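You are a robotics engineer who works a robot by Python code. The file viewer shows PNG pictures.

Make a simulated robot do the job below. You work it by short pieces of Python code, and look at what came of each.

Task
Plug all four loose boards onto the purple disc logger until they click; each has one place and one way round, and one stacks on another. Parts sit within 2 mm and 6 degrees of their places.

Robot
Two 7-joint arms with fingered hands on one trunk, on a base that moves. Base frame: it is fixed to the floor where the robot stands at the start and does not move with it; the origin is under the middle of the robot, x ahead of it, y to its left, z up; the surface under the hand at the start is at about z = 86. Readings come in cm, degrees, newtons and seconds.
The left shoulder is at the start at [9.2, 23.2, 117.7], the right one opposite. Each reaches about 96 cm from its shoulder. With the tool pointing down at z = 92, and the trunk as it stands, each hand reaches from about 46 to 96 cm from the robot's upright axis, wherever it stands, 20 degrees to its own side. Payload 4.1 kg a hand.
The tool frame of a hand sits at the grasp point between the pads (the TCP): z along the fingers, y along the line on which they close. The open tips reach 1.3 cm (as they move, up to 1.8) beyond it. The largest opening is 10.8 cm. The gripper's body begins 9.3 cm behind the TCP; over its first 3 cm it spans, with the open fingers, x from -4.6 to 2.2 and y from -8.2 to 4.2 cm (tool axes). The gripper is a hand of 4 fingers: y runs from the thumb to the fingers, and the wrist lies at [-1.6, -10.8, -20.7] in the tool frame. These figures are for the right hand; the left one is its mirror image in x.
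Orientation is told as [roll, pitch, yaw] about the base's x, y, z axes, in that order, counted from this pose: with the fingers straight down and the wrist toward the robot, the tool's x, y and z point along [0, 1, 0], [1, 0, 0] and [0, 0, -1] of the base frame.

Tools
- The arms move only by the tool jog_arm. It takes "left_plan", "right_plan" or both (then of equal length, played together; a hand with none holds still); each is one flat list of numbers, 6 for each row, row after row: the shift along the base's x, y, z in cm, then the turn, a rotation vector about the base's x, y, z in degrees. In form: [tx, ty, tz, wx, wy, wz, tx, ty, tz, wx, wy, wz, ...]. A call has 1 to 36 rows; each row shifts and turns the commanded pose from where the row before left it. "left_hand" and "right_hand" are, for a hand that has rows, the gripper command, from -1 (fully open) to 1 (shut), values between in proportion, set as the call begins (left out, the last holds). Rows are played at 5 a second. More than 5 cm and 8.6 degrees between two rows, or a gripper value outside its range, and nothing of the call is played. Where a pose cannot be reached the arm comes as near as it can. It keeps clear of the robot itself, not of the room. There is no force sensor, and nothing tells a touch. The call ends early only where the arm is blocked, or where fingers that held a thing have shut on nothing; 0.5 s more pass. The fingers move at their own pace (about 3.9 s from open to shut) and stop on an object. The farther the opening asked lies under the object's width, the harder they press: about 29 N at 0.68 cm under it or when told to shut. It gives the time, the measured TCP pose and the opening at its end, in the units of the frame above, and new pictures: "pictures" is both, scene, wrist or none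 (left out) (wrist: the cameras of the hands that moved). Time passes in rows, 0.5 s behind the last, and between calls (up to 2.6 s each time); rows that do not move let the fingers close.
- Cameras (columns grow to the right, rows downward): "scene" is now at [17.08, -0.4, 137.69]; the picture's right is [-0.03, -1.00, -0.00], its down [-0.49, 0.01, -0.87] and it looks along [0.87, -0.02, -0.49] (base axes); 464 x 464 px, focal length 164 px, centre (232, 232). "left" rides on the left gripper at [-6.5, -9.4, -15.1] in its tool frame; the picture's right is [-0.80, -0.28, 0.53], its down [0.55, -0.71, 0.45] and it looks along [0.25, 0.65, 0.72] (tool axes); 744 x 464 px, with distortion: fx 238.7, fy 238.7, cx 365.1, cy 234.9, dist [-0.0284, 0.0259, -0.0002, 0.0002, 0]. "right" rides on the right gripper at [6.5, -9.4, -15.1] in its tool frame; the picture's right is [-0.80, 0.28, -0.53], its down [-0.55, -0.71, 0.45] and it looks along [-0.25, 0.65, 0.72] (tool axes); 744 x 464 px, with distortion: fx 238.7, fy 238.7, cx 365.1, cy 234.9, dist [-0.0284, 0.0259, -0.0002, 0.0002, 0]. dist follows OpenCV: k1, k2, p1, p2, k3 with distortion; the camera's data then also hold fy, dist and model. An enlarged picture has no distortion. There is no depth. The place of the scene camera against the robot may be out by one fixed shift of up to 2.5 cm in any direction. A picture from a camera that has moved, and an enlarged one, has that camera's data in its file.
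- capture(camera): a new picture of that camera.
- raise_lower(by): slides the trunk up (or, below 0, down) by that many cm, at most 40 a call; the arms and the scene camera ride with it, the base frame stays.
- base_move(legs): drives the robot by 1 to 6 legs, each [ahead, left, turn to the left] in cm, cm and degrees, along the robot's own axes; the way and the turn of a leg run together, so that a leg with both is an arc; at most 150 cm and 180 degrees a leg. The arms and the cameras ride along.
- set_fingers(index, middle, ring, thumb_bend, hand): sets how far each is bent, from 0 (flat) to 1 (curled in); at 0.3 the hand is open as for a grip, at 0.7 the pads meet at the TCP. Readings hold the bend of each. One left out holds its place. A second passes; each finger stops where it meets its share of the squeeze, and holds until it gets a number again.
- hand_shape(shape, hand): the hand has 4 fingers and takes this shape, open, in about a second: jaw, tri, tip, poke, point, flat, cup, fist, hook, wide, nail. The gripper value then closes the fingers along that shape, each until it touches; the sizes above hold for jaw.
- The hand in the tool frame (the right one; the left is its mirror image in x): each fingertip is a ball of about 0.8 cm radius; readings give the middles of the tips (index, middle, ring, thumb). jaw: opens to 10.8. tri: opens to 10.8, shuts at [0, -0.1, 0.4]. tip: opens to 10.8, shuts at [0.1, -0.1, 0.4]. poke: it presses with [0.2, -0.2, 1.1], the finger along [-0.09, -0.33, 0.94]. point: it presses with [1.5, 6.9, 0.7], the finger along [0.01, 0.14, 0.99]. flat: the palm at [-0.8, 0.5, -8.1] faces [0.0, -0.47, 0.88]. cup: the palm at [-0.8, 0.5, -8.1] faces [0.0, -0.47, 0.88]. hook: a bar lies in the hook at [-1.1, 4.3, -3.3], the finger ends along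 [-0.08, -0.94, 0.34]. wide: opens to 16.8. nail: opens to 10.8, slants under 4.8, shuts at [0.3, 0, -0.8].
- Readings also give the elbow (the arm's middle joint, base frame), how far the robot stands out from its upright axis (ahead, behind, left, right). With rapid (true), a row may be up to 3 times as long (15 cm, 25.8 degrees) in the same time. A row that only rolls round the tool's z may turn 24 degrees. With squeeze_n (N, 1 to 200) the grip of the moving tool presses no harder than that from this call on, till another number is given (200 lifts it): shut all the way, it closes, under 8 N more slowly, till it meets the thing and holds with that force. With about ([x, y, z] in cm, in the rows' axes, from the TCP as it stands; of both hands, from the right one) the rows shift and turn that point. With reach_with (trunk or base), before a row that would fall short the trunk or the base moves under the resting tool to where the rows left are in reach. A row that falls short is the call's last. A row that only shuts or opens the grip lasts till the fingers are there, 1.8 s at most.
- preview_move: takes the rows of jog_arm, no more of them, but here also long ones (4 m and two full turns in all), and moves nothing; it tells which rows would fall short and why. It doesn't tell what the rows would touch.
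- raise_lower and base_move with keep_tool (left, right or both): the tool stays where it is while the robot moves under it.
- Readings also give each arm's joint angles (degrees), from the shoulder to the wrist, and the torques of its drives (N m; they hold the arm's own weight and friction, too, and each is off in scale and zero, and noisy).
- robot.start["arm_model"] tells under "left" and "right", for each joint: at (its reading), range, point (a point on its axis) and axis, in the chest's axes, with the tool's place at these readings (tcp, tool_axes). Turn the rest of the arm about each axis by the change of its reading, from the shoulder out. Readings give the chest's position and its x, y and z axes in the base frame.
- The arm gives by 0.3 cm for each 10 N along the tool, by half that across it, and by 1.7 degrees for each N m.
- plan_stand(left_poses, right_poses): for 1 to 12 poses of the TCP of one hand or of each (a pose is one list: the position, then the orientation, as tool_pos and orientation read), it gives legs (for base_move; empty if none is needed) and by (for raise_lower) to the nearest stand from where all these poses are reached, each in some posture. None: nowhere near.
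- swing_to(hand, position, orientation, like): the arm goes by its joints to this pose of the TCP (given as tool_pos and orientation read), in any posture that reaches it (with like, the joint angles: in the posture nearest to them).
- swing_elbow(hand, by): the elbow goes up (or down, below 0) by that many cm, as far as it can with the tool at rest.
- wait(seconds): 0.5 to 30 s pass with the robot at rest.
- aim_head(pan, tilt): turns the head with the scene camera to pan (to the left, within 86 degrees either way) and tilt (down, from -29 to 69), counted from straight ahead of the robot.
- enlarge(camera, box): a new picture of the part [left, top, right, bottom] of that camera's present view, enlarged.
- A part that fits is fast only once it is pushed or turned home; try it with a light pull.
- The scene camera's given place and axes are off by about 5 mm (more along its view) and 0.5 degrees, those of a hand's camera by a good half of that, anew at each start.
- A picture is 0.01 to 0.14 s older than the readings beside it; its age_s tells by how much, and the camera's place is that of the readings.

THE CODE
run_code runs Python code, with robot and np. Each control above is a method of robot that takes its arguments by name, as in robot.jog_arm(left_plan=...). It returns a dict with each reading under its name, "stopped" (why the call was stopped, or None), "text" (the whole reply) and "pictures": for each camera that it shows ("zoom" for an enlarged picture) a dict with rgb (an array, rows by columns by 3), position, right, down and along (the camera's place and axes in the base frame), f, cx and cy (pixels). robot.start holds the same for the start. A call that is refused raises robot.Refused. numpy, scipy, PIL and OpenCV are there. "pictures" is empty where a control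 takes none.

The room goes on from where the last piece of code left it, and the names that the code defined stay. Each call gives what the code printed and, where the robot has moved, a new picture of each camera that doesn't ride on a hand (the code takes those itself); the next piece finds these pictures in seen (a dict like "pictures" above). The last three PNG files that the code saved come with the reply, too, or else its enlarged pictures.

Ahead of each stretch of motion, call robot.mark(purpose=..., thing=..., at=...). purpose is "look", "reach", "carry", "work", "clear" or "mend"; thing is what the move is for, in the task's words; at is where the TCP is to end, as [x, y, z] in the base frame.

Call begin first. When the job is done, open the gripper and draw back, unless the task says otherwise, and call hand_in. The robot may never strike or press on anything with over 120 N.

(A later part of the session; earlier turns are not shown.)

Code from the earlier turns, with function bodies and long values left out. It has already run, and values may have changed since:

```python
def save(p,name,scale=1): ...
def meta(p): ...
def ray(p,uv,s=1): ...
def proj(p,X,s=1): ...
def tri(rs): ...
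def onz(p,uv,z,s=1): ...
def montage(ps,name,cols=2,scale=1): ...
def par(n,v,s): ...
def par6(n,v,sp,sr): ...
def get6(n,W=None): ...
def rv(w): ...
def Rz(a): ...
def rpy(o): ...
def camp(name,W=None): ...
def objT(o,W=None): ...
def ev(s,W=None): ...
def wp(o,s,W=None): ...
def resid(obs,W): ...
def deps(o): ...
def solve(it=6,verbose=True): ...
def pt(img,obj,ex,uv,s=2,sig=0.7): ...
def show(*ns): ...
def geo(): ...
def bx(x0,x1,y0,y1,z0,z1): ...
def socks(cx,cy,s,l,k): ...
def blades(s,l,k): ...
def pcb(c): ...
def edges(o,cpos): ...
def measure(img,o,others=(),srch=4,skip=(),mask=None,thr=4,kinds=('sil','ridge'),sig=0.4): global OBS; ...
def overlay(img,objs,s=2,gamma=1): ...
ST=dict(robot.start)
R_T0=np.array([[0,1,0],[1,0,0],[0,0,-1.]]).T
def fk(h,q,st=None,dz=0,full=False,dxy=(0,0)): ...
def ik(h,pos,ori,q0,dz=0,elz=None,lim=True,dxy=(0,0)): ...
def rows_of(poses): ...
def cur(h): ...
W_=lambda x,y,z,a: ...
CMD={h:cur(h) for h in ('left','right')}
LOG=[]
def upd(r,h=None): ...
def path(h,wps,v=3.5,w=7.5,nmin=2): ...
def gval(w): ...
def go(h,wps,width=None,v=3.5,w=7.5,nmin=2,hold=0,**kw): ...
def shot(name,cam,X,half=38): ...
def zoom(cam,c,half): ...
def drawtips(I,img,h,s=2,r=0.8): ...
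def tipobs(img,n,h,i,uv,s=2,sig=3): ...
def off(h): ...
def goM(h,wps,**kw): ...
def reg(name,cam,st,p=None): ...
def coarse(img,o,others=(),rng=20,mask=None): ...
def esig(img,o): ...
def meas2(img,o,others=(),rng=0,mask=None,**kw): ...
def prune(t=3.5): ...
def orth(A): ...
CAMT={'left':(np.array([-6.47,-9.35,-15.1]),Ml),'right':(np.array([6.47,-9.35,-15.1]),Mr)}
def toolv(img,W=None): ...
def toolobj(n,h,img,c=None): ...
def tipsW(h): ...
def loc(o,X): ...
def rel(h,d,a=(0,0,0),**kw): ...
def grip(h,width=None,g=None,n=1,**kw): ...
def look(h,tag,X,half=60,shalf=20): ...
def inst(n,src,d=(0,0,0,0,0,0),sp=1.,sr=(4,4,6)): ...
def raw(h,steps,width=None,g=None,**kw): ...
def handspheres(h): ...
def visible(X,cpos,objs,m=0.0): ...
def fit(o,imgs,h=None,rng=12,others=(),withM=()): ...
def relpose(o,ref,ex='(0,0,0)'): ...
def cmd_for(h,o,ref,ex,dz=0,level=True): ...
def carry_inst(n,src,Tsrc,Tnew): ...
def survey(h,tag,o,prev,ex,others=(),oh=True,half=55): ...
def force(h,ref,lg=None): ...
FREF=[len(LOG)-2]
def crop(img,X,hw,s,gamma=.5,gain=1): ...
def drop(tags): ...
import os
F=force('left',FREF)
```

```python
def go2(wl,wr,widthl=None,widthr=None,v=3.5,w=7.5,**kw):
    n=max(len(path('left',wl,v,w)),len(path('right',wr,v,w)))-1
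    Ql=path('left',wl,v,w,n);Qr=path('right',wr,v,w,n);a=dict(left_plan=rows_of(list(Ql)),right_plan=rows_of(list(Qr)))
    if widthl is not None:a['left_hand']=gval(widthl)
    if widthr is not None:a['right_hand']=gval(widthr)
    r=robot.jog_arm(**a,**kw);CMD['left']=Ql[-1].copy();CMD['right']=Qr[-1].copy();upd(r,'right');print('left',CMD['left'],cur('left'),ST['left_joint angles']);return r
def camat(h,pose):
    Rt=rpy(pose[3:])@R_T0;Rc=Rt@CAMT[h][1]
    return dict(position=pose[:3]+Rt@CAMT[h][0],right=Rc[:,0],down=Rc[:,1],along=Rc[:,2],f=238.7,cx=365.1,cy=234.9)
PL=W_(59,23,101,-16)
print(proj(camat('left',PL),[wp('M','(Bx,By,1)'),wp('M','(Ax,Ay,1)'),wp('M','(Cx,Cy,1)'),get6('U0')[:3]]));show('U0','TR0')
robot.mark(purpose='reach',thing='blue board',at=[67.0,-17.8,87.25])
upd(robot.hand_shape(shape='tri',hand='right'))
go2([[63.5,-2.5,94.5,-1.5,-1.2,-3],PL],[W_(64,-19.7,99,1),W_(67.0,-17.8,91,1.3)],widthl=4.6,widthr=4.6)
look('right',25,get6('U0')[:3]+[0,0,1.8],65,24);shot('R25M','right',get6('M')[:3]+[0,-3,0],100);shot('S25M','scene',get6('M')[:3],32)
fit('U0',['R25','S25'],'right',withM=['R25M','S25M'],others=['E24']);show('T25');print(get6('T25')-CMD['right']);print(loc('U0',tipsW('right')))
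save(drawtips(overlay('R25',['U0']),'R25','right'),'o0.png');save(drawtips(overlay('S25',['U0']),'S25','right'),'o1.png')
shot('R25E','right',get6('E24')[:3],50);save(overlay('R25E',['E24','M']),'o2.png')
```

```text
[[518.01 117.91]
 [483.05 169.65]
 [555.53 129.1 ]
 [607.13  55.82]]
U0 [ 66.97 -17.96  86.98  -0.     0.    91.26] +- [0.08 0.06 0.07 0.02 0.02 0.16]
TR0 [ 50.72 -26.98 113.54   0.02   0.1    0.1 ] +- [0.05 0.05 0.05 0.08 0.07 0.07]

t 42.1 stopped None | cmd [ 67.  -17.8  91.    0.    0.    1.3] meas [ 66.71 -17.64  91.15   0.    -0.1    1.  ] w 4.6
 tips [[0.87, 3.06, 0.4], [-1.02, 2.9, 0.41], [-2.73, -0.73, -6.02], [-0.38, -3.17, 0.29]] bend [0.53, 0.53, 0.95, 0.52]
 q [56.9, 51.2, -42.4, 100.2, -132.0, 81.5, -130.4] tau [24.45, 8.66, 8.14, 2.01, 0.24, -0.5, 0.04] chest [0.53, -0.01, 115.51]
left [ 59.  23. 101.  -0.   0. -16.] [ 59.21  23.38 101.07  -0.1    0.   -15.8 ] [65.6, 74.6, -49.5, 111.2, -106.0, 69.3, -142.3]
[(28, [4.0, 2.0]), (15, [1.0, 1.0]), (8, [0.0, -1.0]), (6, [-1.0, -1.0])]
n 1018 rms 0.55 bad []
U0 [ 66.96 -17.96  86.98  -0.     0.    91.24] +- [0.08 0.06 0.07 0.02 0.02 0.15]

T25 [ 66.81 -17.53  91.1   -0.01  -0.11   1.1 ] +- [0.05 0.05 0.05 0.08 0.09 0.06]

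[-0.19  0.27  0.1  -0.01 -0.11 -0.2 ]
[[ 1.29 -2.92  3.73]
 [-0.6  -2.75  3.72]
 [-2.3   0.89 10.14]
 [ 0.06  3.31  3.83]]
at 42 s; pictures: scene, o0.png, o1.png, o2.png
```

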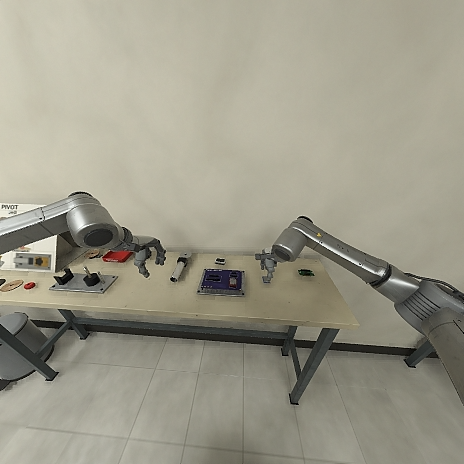

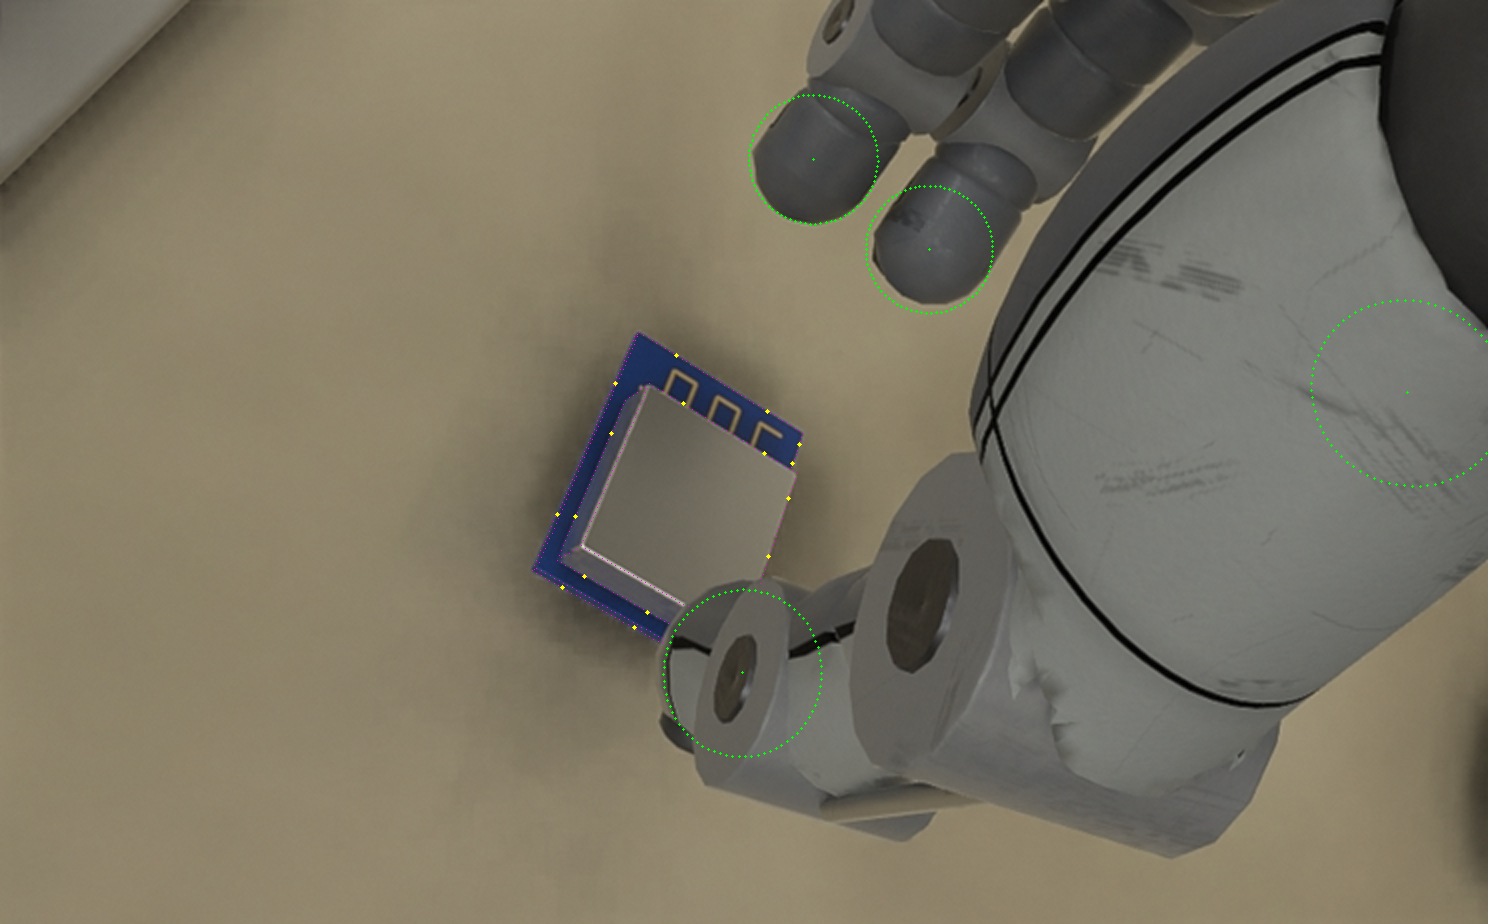

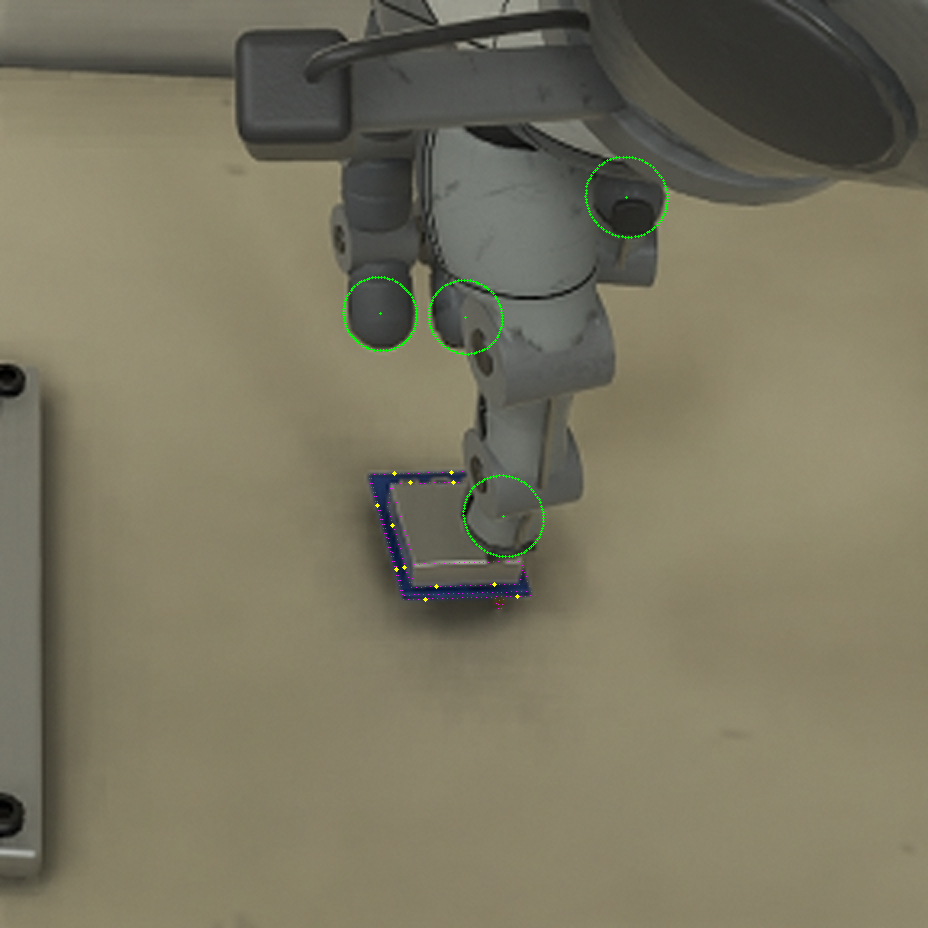

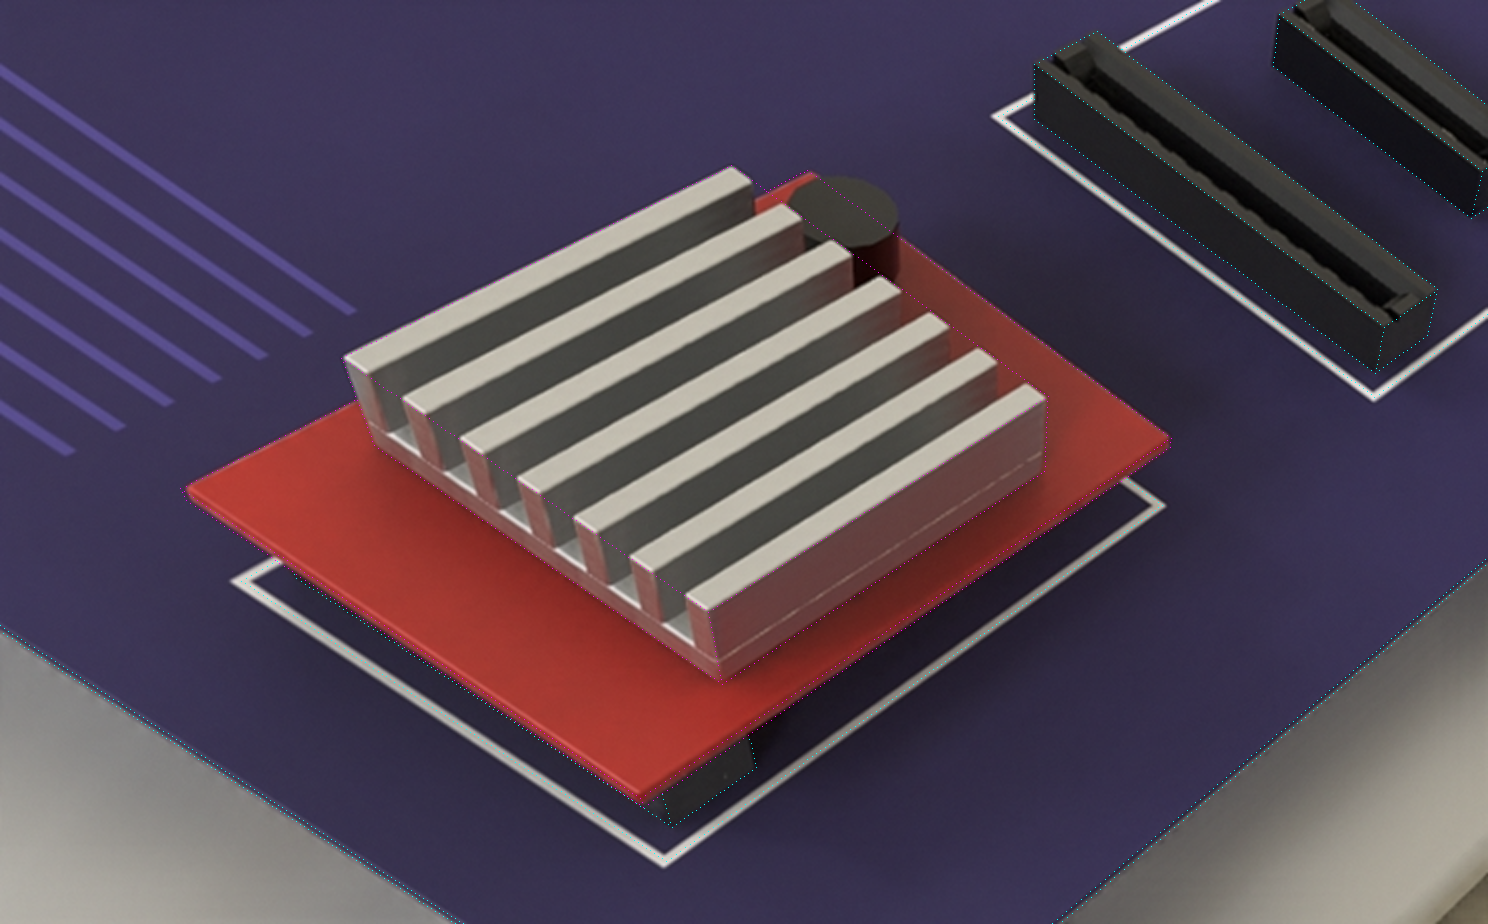

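```python
shot('L25','left',get6('U0')[:3]+[0,0,2.3],32);shot('L25M','left',get6('M')[:3],90);shot('L25E','left',get6('E24')[:3],30);shot('S25E','scene',get6('E24')[:3],16)
inst('E25','E24',sp=.3,sr=2)
fit('E25',['L25E','S25E','R25E'],'right',withM=['L25M','L25E','S25E','R25E']);print(relpose('E25','M','(Cx,Cy,sh+th)'))
fit('U0',['L25'],'right');print(loc('U0',tipsW('right')));show('th','sh','bh')
save(drawtips(overlay('L25',['U0'],gamma=.7),'L25','right'),'o0.png');save(overlay('L25E',['E25','M'],gamma=.7),'o1.png')
```

```text
[(22, [1.0, 4.0]), (23, [4.0, 10.0]), (13, [1.0, 1.0]), (21, [1.0, 0.0]), (10, [-4.0, 3.0]), (10, [-1.0, 1.0]), (10, [0.0, 0.0])]
n 1127 rms 0.54 bad []
E25 [63.52 -3.71 89.27  0.17  0.8  -5.83] +- [0.07 0.06 0.07 0.28 0.22 0.18]

[ 0.    0.02  0.24  0.09  0.81 -0.49]
[(12, [1.0, 0.0])]
n 1139 rms 0.55 bad []
U0 [ 66.96 -17.96  86.98   0.     0.    91.25] +- [0.07 0.06 0.07 0.02 0.02 0.14]

[[ 1.29 -2.93  3.71]
 [-0.6  -2.76  3.7 ]
 [-2.3   0.88 10.13]
 [ 0.06  3.31  3.81]]
th=0.142(0.005) sh=0.702(0.004) bh=0.793(0.020)
at 42 s; pictures: o0.png, o1.png
```

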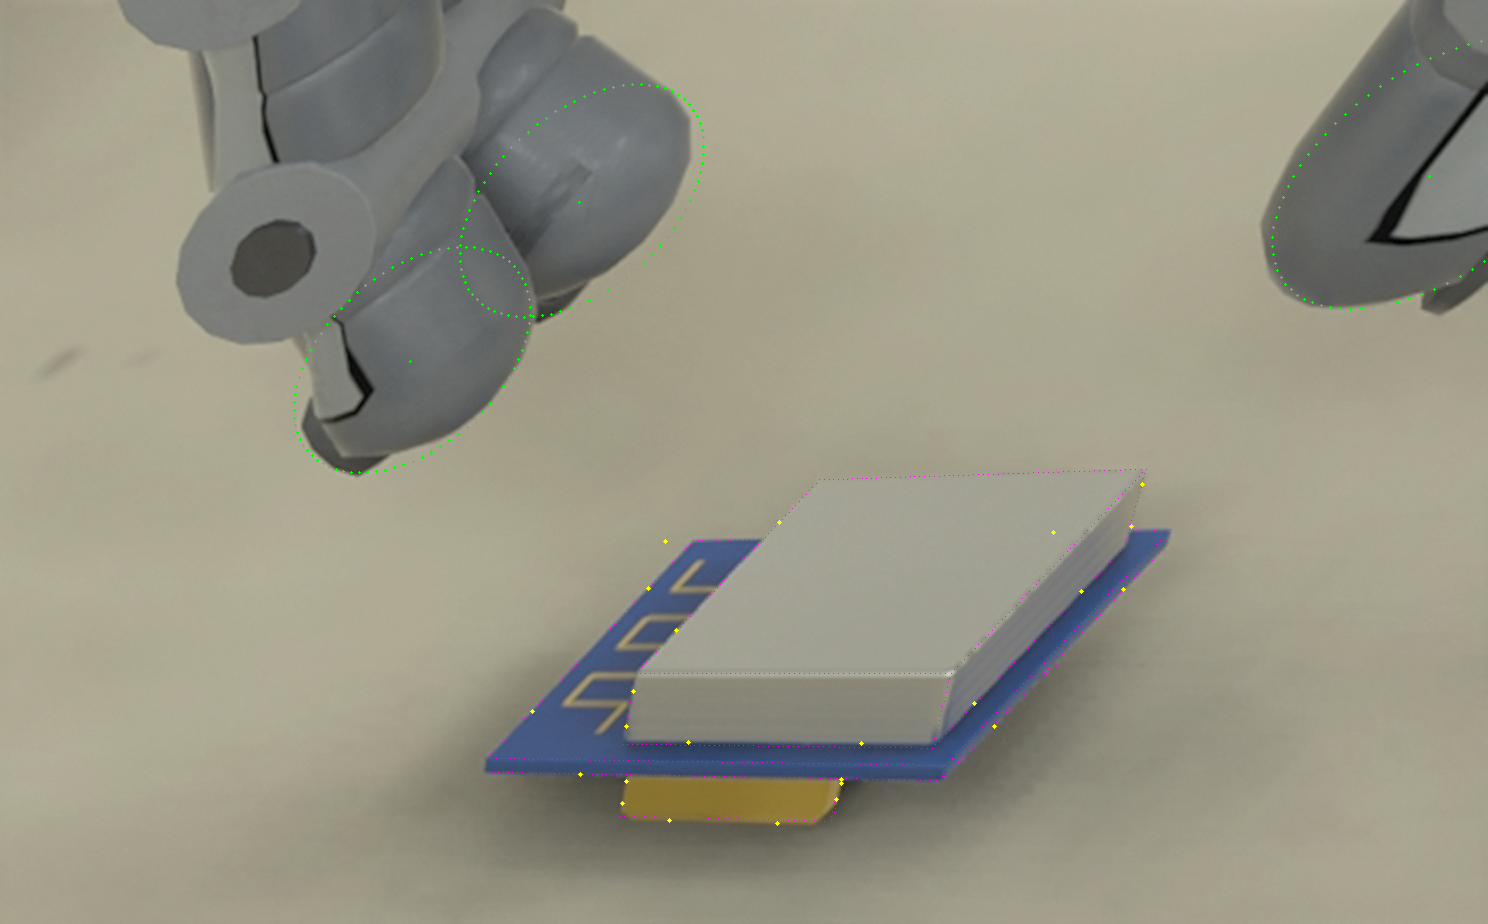

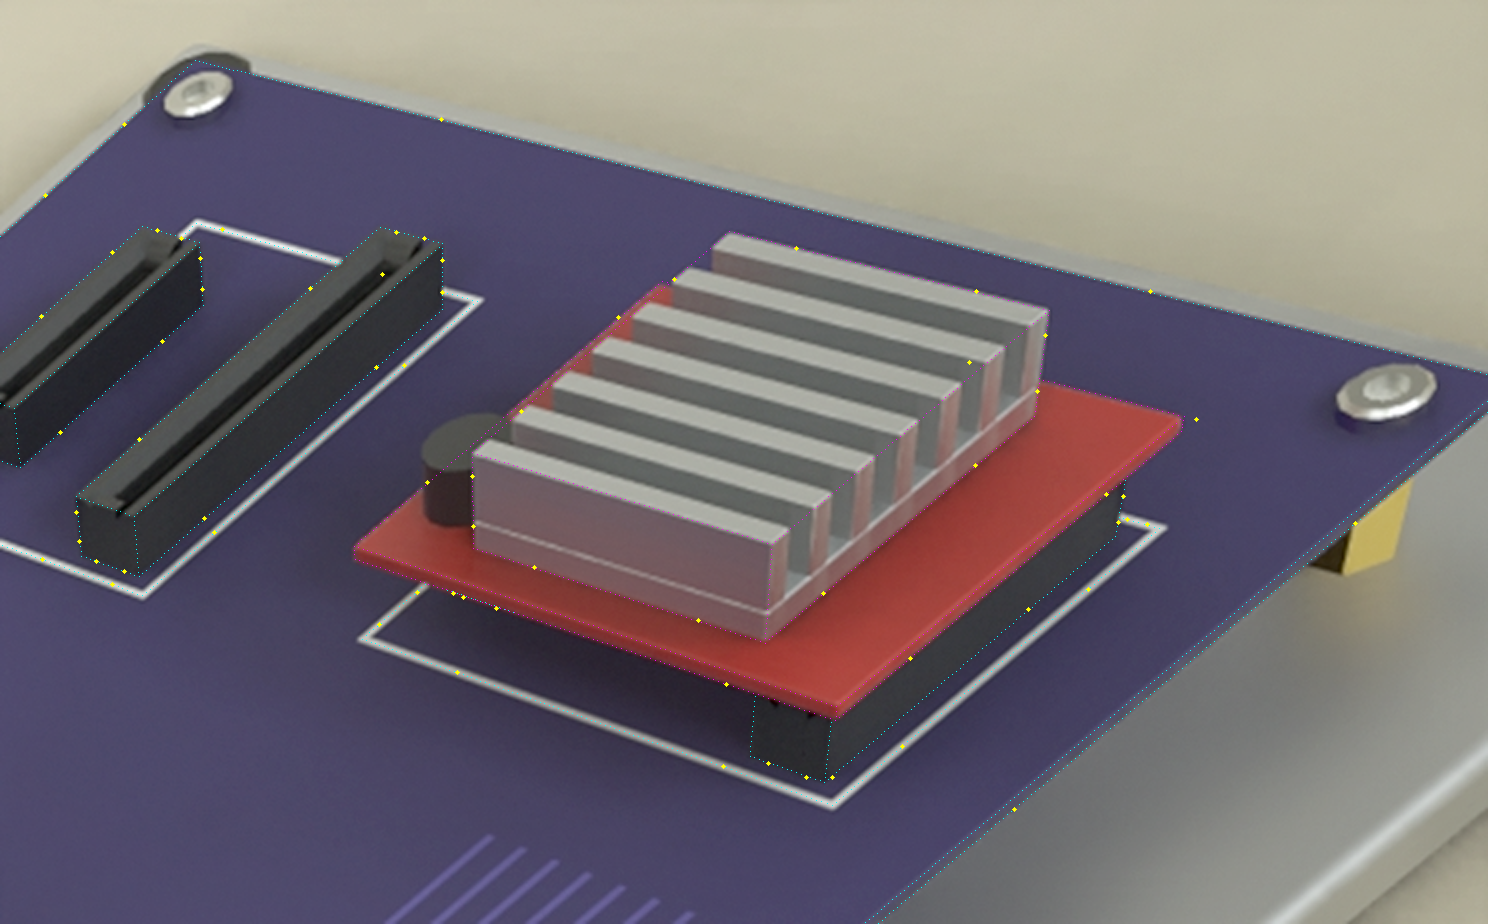

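```python
FR=[len(LOG)-1]
rel('right',[.2,-.28,-3.83],(0,-.4,.15),v=1.8);print(force('right',FR))
drop([9,10,15,18,19,23])
look('right',26,get6('U0')[:3]+[0,0,.3],60,20);shot('L26','left',get6('U0')[:3]+[0,0,.3],36);shot('R26M','right',get6('M')[:3]+[0,-3,0],100)
fit('U0',['R26','S26','L26'],'right',withM=['R26M'],others=['E25']);print(loc('U0',tipsW('right')))
save(drawtips(overlay('R26',['U0']),'R26','right'),'o0.png');save(drawtips(overlay('L26',['U0'],gamma=.7),'L26','right'),'o1.png')
```

```text
t 43.4 stopped None | cmd [ 67.2  -18.08  87.17   0.    -0.4    1.45] meas [ 66.97 -18.03  87.49  -0.1   -0.4    1.6 ] w 4.6
 tips [[0.87, 3.06, 0.4], [-1.02, 2.9, 0.41], [-2.73, -0.73, -6.02], [-0.38, -3.17, 0.29]] bend [0.53, 0.53, 0.95, 0.52]
 q [54.0, 50.9, -44.2, 99.4, -134.7, 77.4, -130.4] tau [23.74, 7.78, 8.05, 2.27, 0.07, -0.54, 0.08] chest [0.52, -0.01, 115.51]
[-0.54 -0.54  0.82]
[(30, [-3.0, -1.0]), (10, [0.0, 0.0]), (6, [0.0, -1.0]), (13, [5.0, 8.0])]
n 804 rms 0.51 bad []
U0 [ 66.96 -17.96  86.96   0.     0.    91.25] +- [0.1  0.07 0.08 0.02 0.02 0.14]

[[ 0.88 -3.01  0.09]
 [-1.01 -2.86  0.09]
 [-2.73  0.81  6.49]
 [-0.41  3.22  0.16]]
at 43 s; pictures: scene, o0.png, o1.png
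```

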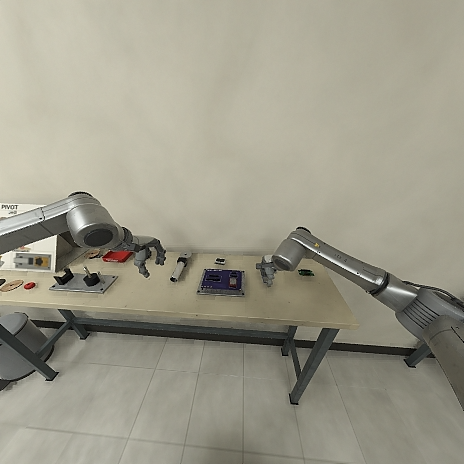

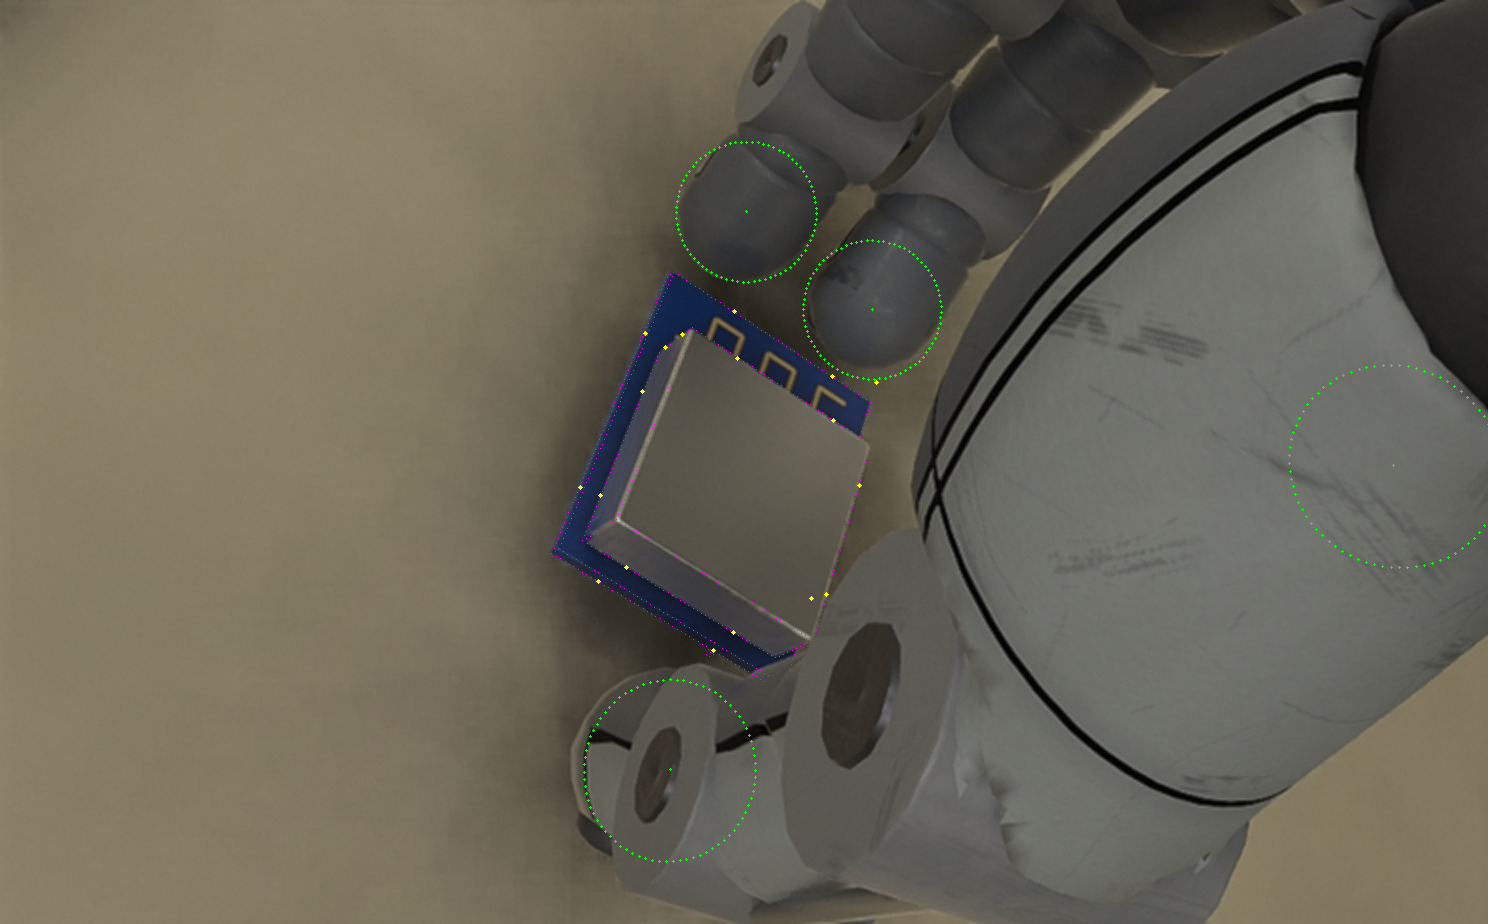

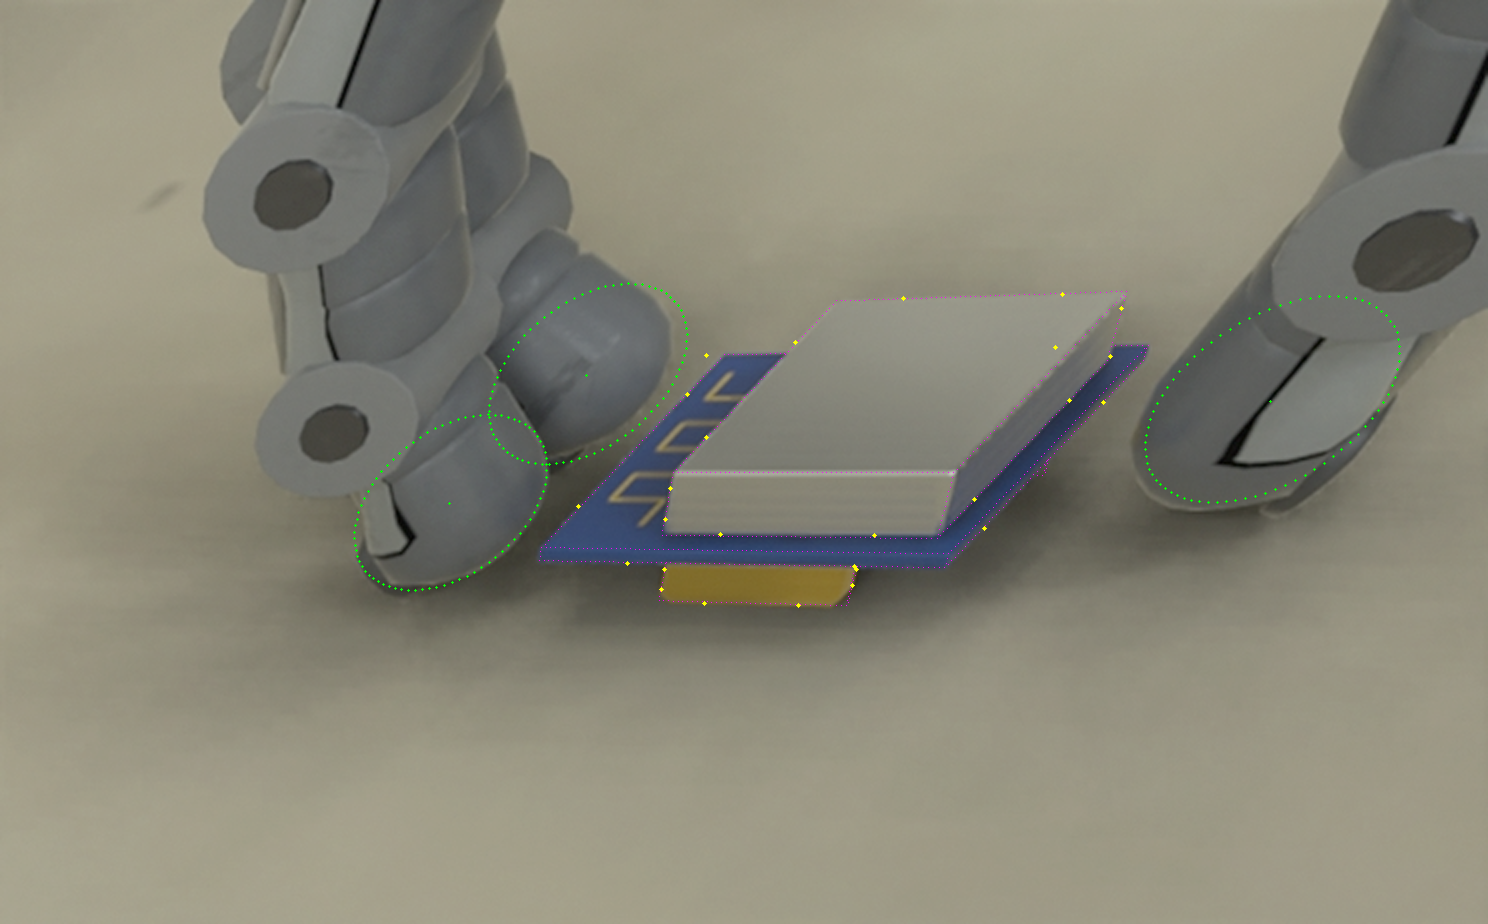

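```python
raw('right',[[.03,.12,-.22]]);print(force('right',FR))
look('right',27,get6('U0')[:3]+[0,0,.3],60,20);shot('L27','left',get6('U0')[:3]+[0,0,.3],36);shot('R27M','right',get6('M')[:3]+[0,-3,0],100)
fit('U0',['R27','L27'],'right',withM=['R27M'],others=['E25']);print(loc('U0',tipsW('right')));show('T26','T27')
save(drawtips(overlay('L27',['U0'],gamma=.7),'L27','right'),'o1.png')
```

```text
t 44.0 stopped None | cmd [ 67.23 -17.96  86.95   0.    -0.4    1.45] meas [ 66.99 -17.88  87.36  -0.1   -0.4    1.6 ] w 4.63
 tips [[0.87, 3.06, 0.4], [-1.02, 2.9, 0.41], [-2.73, -0.73, -6.02], [-0.34, -3.21, 0.26]] bend [0.53, 0.53, 0.95, 0.52]
 q [54.1, 50.6, -44.4, 99.1, -134.8, 77.3, -130.5] tau [22.44, 8.4, 7.31, 2.55, 0.32, -0.61, 0.07] chest [0.5, -0.0, 115.52]
[ 0.03 -1.08  2.05]
[(32, [-5.0, 0.0]), (9, [-1.0, -1.0]), (13, [5.0, 6.0])]
n 858 rms 0.5 bad []
U0 [ 66.97 -17.95  86.96   0.     0.    91.26] +- [0.1  0.07 0.08 0.02 0.02 0.14]

[[ 1.02 -3.11 -0.06]
 [-0.87 -2.96 -0.07]
 [-2.58  0.7   6.35]
 [-0.22  3.16  0.04]]
T26 [ 66.91 -17.95  87.43  -0.1   -0.42   1.6 ] +- [0.04 0.04 0.04 0.07 0.08 0.06]
T27 [ 67.01 -17.82  87.29  -0.12  -0.37   1.58] +- [0.04 0.04 0.04 0.07 0.08 0.06]
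at 44 s; pictures: scene, o1.png
```

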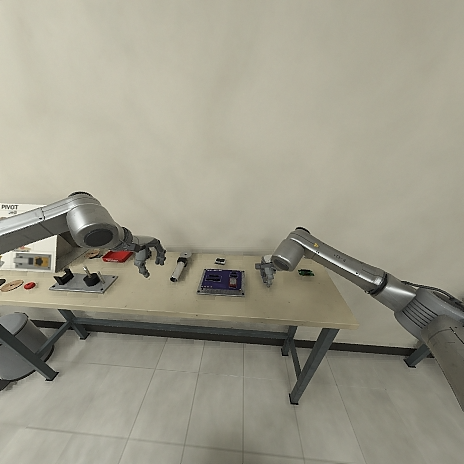

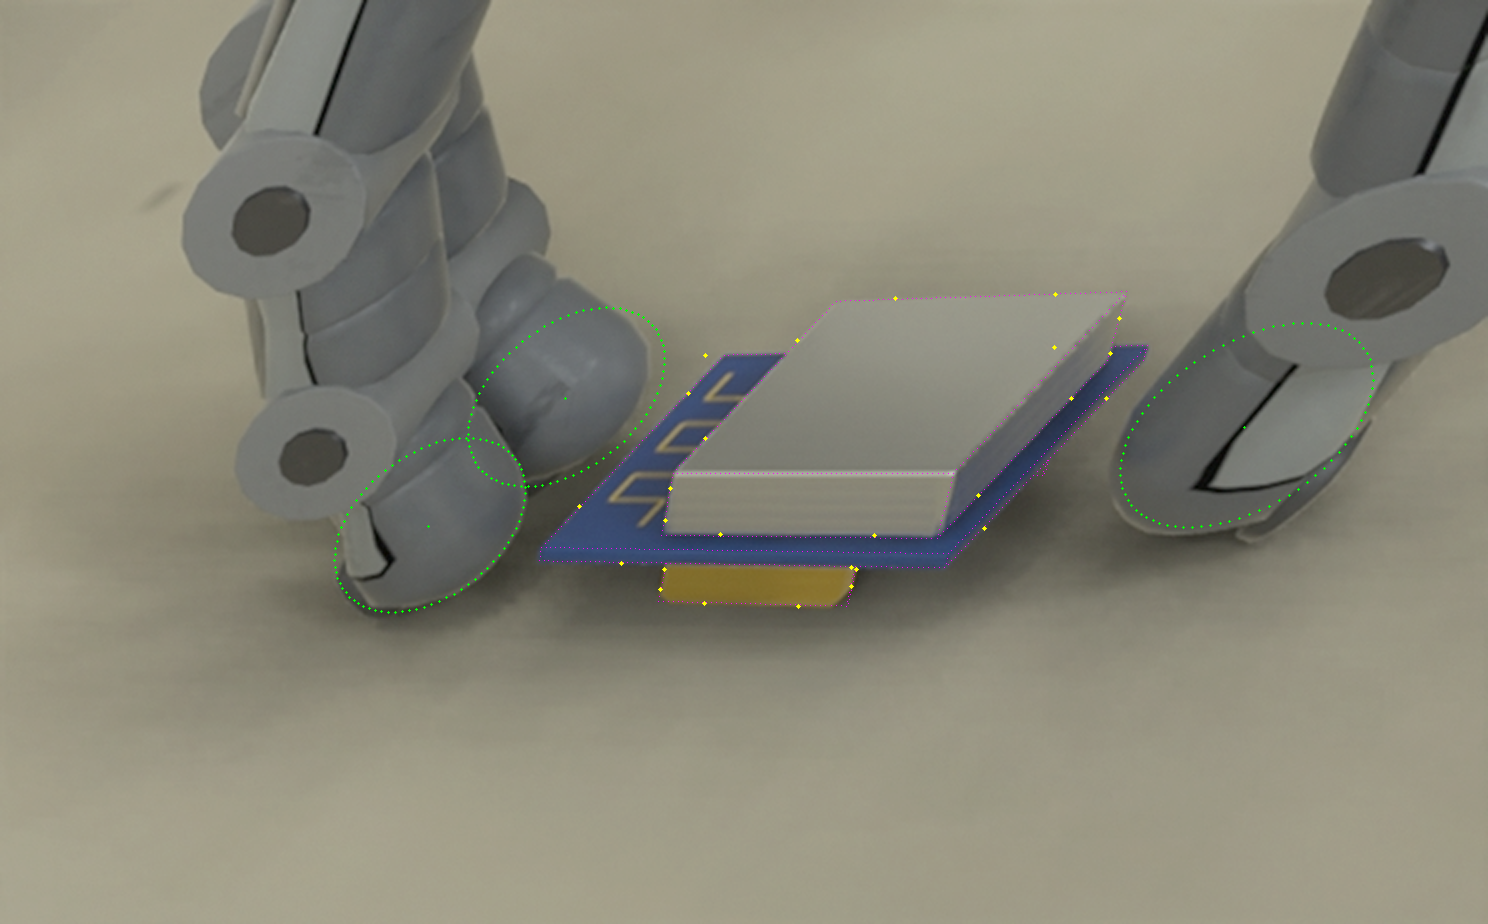

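```python
grip('right',g=1,n=2,squeeze_n=8);print(force('right',FR));drop([26])
look('right',28,get6('U0')[:3]+[0,0,.3],60,20);shot('L28','left',get6('U0')[:3]+[0,0,.3],36);shot('R28M','right',get6('M')[:3]+[0,-3,0],100);shot('L28M','left',get6('M')[:3],90)
inst('U28','U0',sp=.3,sr=3)
fit('U28',['R28','L28','S28'],'right',withM=['R28M','L28M'],others=['E25']);print(loc('U28',tipsW('right')));show('T28')
save(drawtips(overlay('R28',['U28']),'R28','right'),'o0.png');save(drawtips(overlay('L28',['U28'],gamma=.7),'L28','right'),'o1.png')
```

```text
t 45.9 stopped None | cmd [ 67.23 -17.96  86.95   0.    -0.4    1.45] meas [ 66.94 -17.87  87.38   0.    -0.4    1.4 ] w 3.12
 tips [[0.88, 2.15, 0.4], [-0.91, 2.11, 0.37], [-2.75, -0.69, -6.61], [-0.24, -2.58, 0.33]] bend [0.6, 0.6, 0.99, 0.56]
 q [54.1, 50.6, -44.3, 99.1, -134.7, 77.3, -130.5] tau [22.98, 7.99, 7.26, 1.76, 0.0, -0.47, 0.03] chest [0.48, -0.0, 115.52]
[-1.17 -0.4   2.78]
[(32, [-4.0, 0.0]), (22, [1.0, 3.0]), (9, [-6.0, 8.0]), (11, [12.0, 1.0]), (5, [1.0, 5.0])]
n 877 rms 0.51 bad []
U28 [ 66.74 -17.92  86.96   0.1   -0.11  91.27] +- [0.09 0.07 0.08 0.34 0.32 0.31]

[[ 1.01 -2.37 -0.06]
 [-0.78 -2.34 -0.02]
 [-2.61  0.47  6.96]
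 [-0.14  2.35  0.  ]]
T28 [ 66.96 -17.8   87.3   -0.13  -0.3    1.57] +- [0.04 0.04 0.04 0.07 0.09 0.06]
at 46 s; pictures: scene, o0.png, o1.png
```

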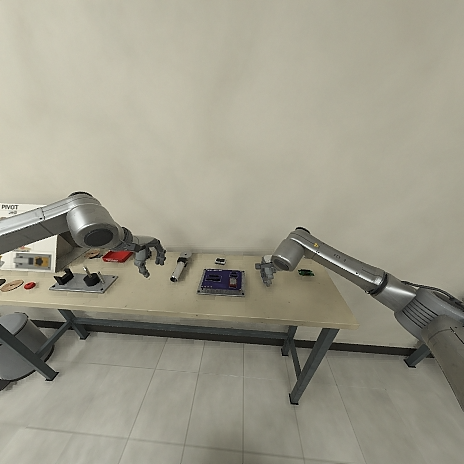

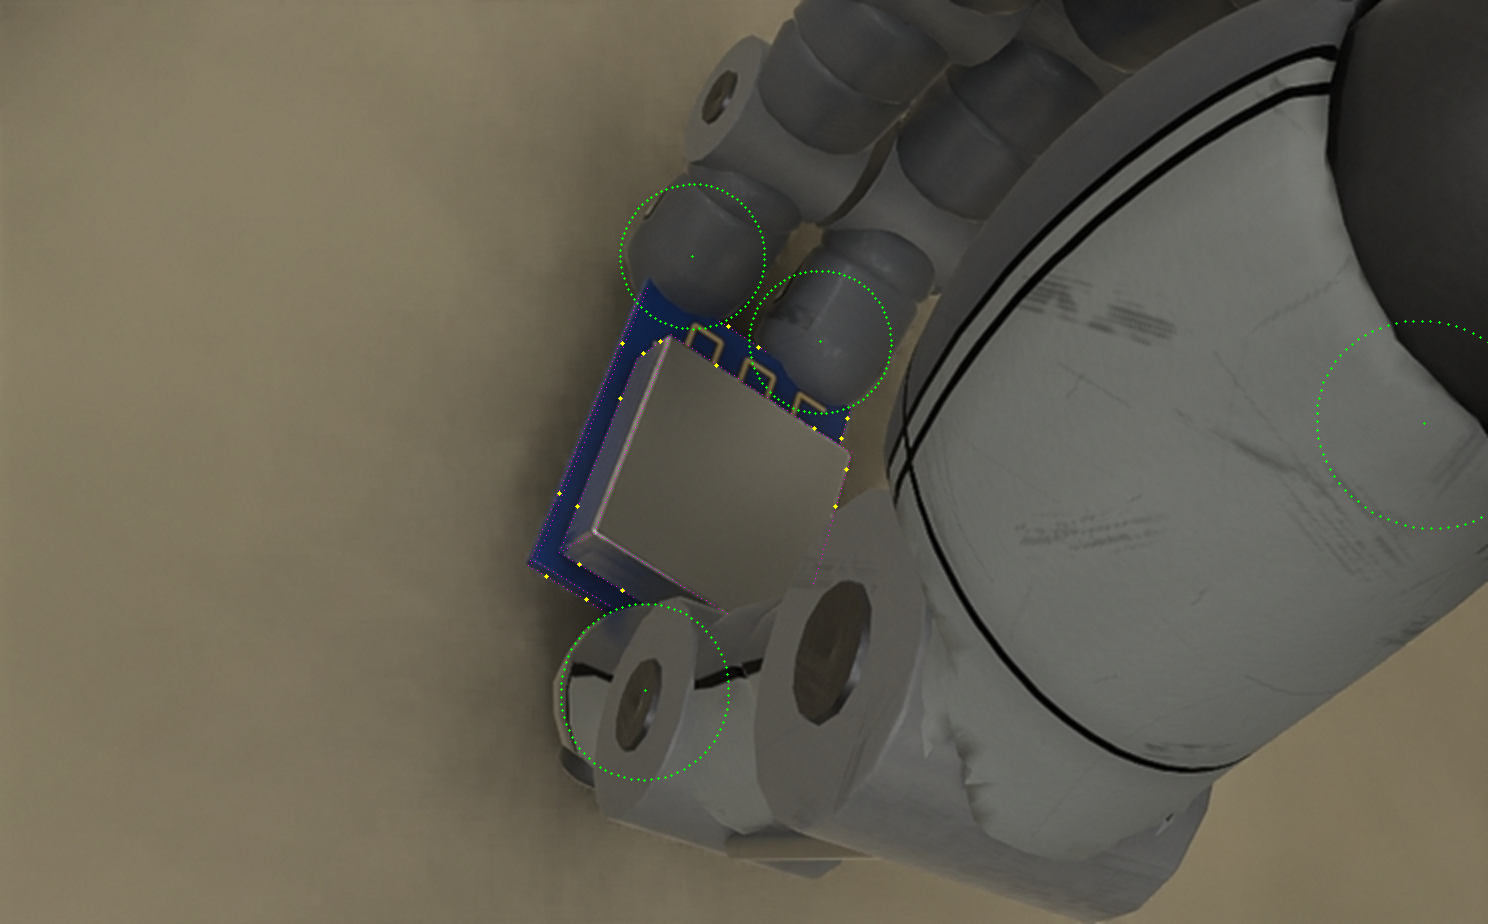

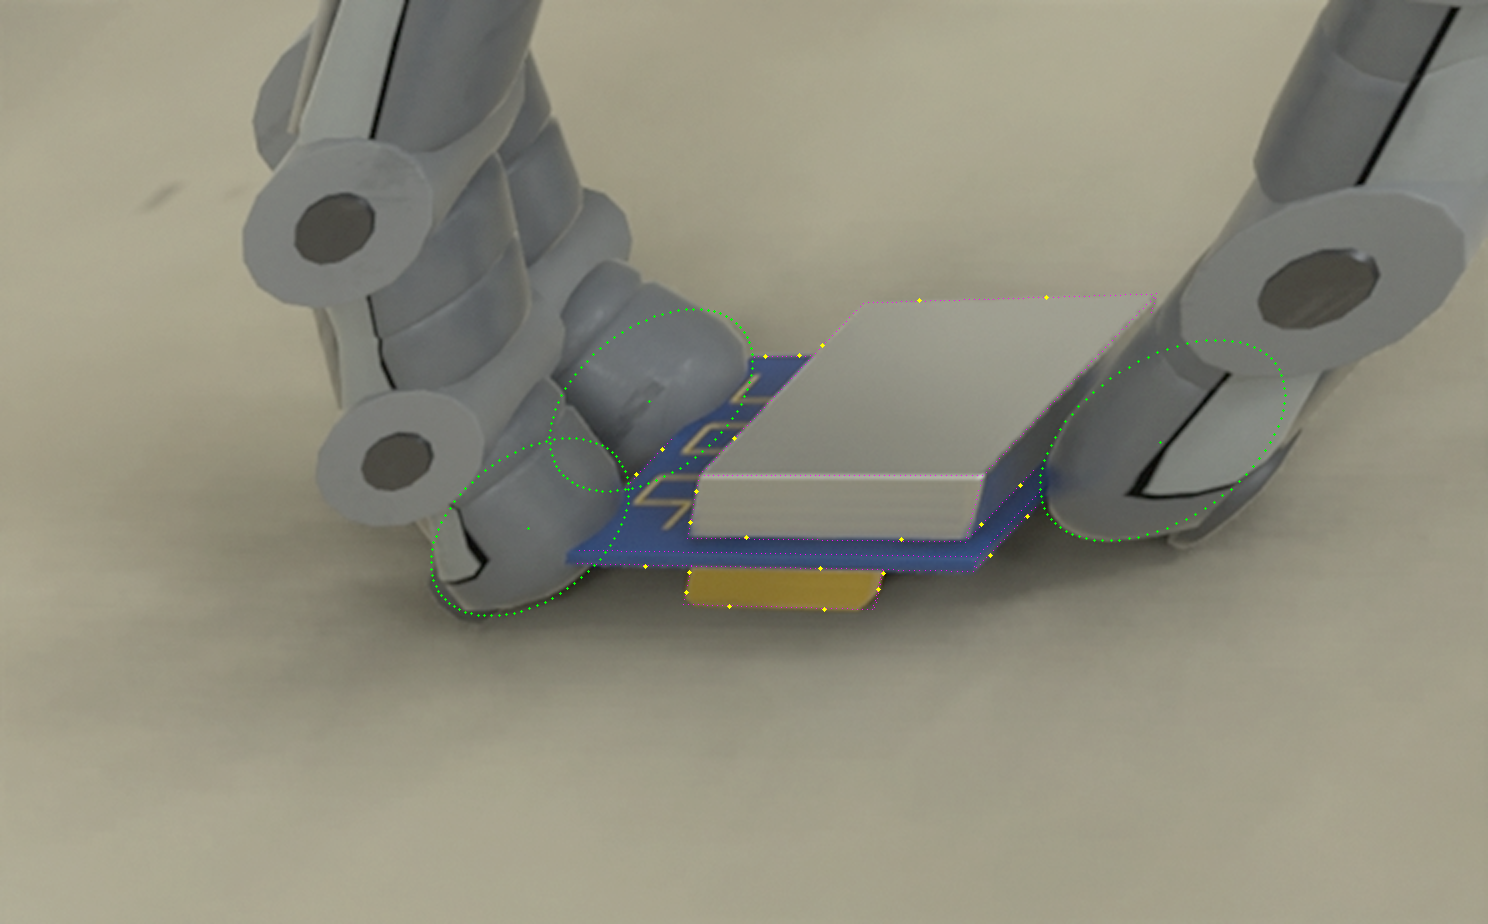

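```python
robot.mark(purpose='carry',thing='blue board',at=[68.8,-4.4,90.1])
raw('right',[[0,0,.15],[0,0,.25],[0,0,.4]]);print(force('right',FR));drop([27])
X=get6('U0')[:3]+[0,0,.9]
look('right',29,X,60,20);shot('L29','left',X,36);shot('R29M','right',get6('M')[:3]+[0,-3,0],100);shot('L29M','left',get6('M')[:3],90)
carry_inst('U29','U28','T28','T29')
fit('U29',['R29','L29','S29'],'right',withM=['R29M','L29M'],others=['E25']);print(loc('U29',tipsW('right')));print(relpose('U28','T28'),relpose('U29','T29'))
save(drawtips(overlay('R29',['U29']),'R29','right'),'o0.png');save(drawtips(overlay('L29',['U29'],gamma=.7),'L29','right'),'o1.png')
```

```text
t 47.0 stopped None | cmd [ 67.23 -17.96  87.75   0.    -0.4    1.45] meas [ 67.09 -17.75  87.88  -0.2   -0.4    1.4 ] w 2.97
 tips [[0.91, 2.11, 0.37], [-1.04, 2.06, 0.35], [-2.67, -0.37, -7.06], [-0.24, -2.58, 0.33]] bend [0.6, 0.6, 1.0, 0.58]
 q [54.6, 50.7, -44.2, 99.4, -134.4, 77.9, -130.2] tau [24.34, 7.99, 7.98, 2.48, 0.16, -0.47, 0.14] chest [0.53, -0.02, 115.51]
[ 0.13 -0.4   0.15]
[(32, [1.0, 3.0]), (22, [1.0, 3.0]), (6, [-11.0, 8.0]), (7, [7.0, 10.0]), (4, [-2.0, 6.0])]
n 899 rms 0.53 bad []
U29 [ 66.62 -17.79  87.4   -1.84  -0.05  89.17] +- [0.09 0.07 0.08 0.65 0.42 0.33]

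[[ 1.11 -2.44  0.15]
 [-0.84 -2.48  0.11]
 [-2.79 -0.07  7.45]
 [-0.24  2.19  0.12]]
[-0.24 -0.1  -0.34  0.09 -0.3  89.75] [-0.38 -0.1  -0.47  0.33  1.73 87.64]
at 47 s; pictures: scene, o0.png, o1.png
```

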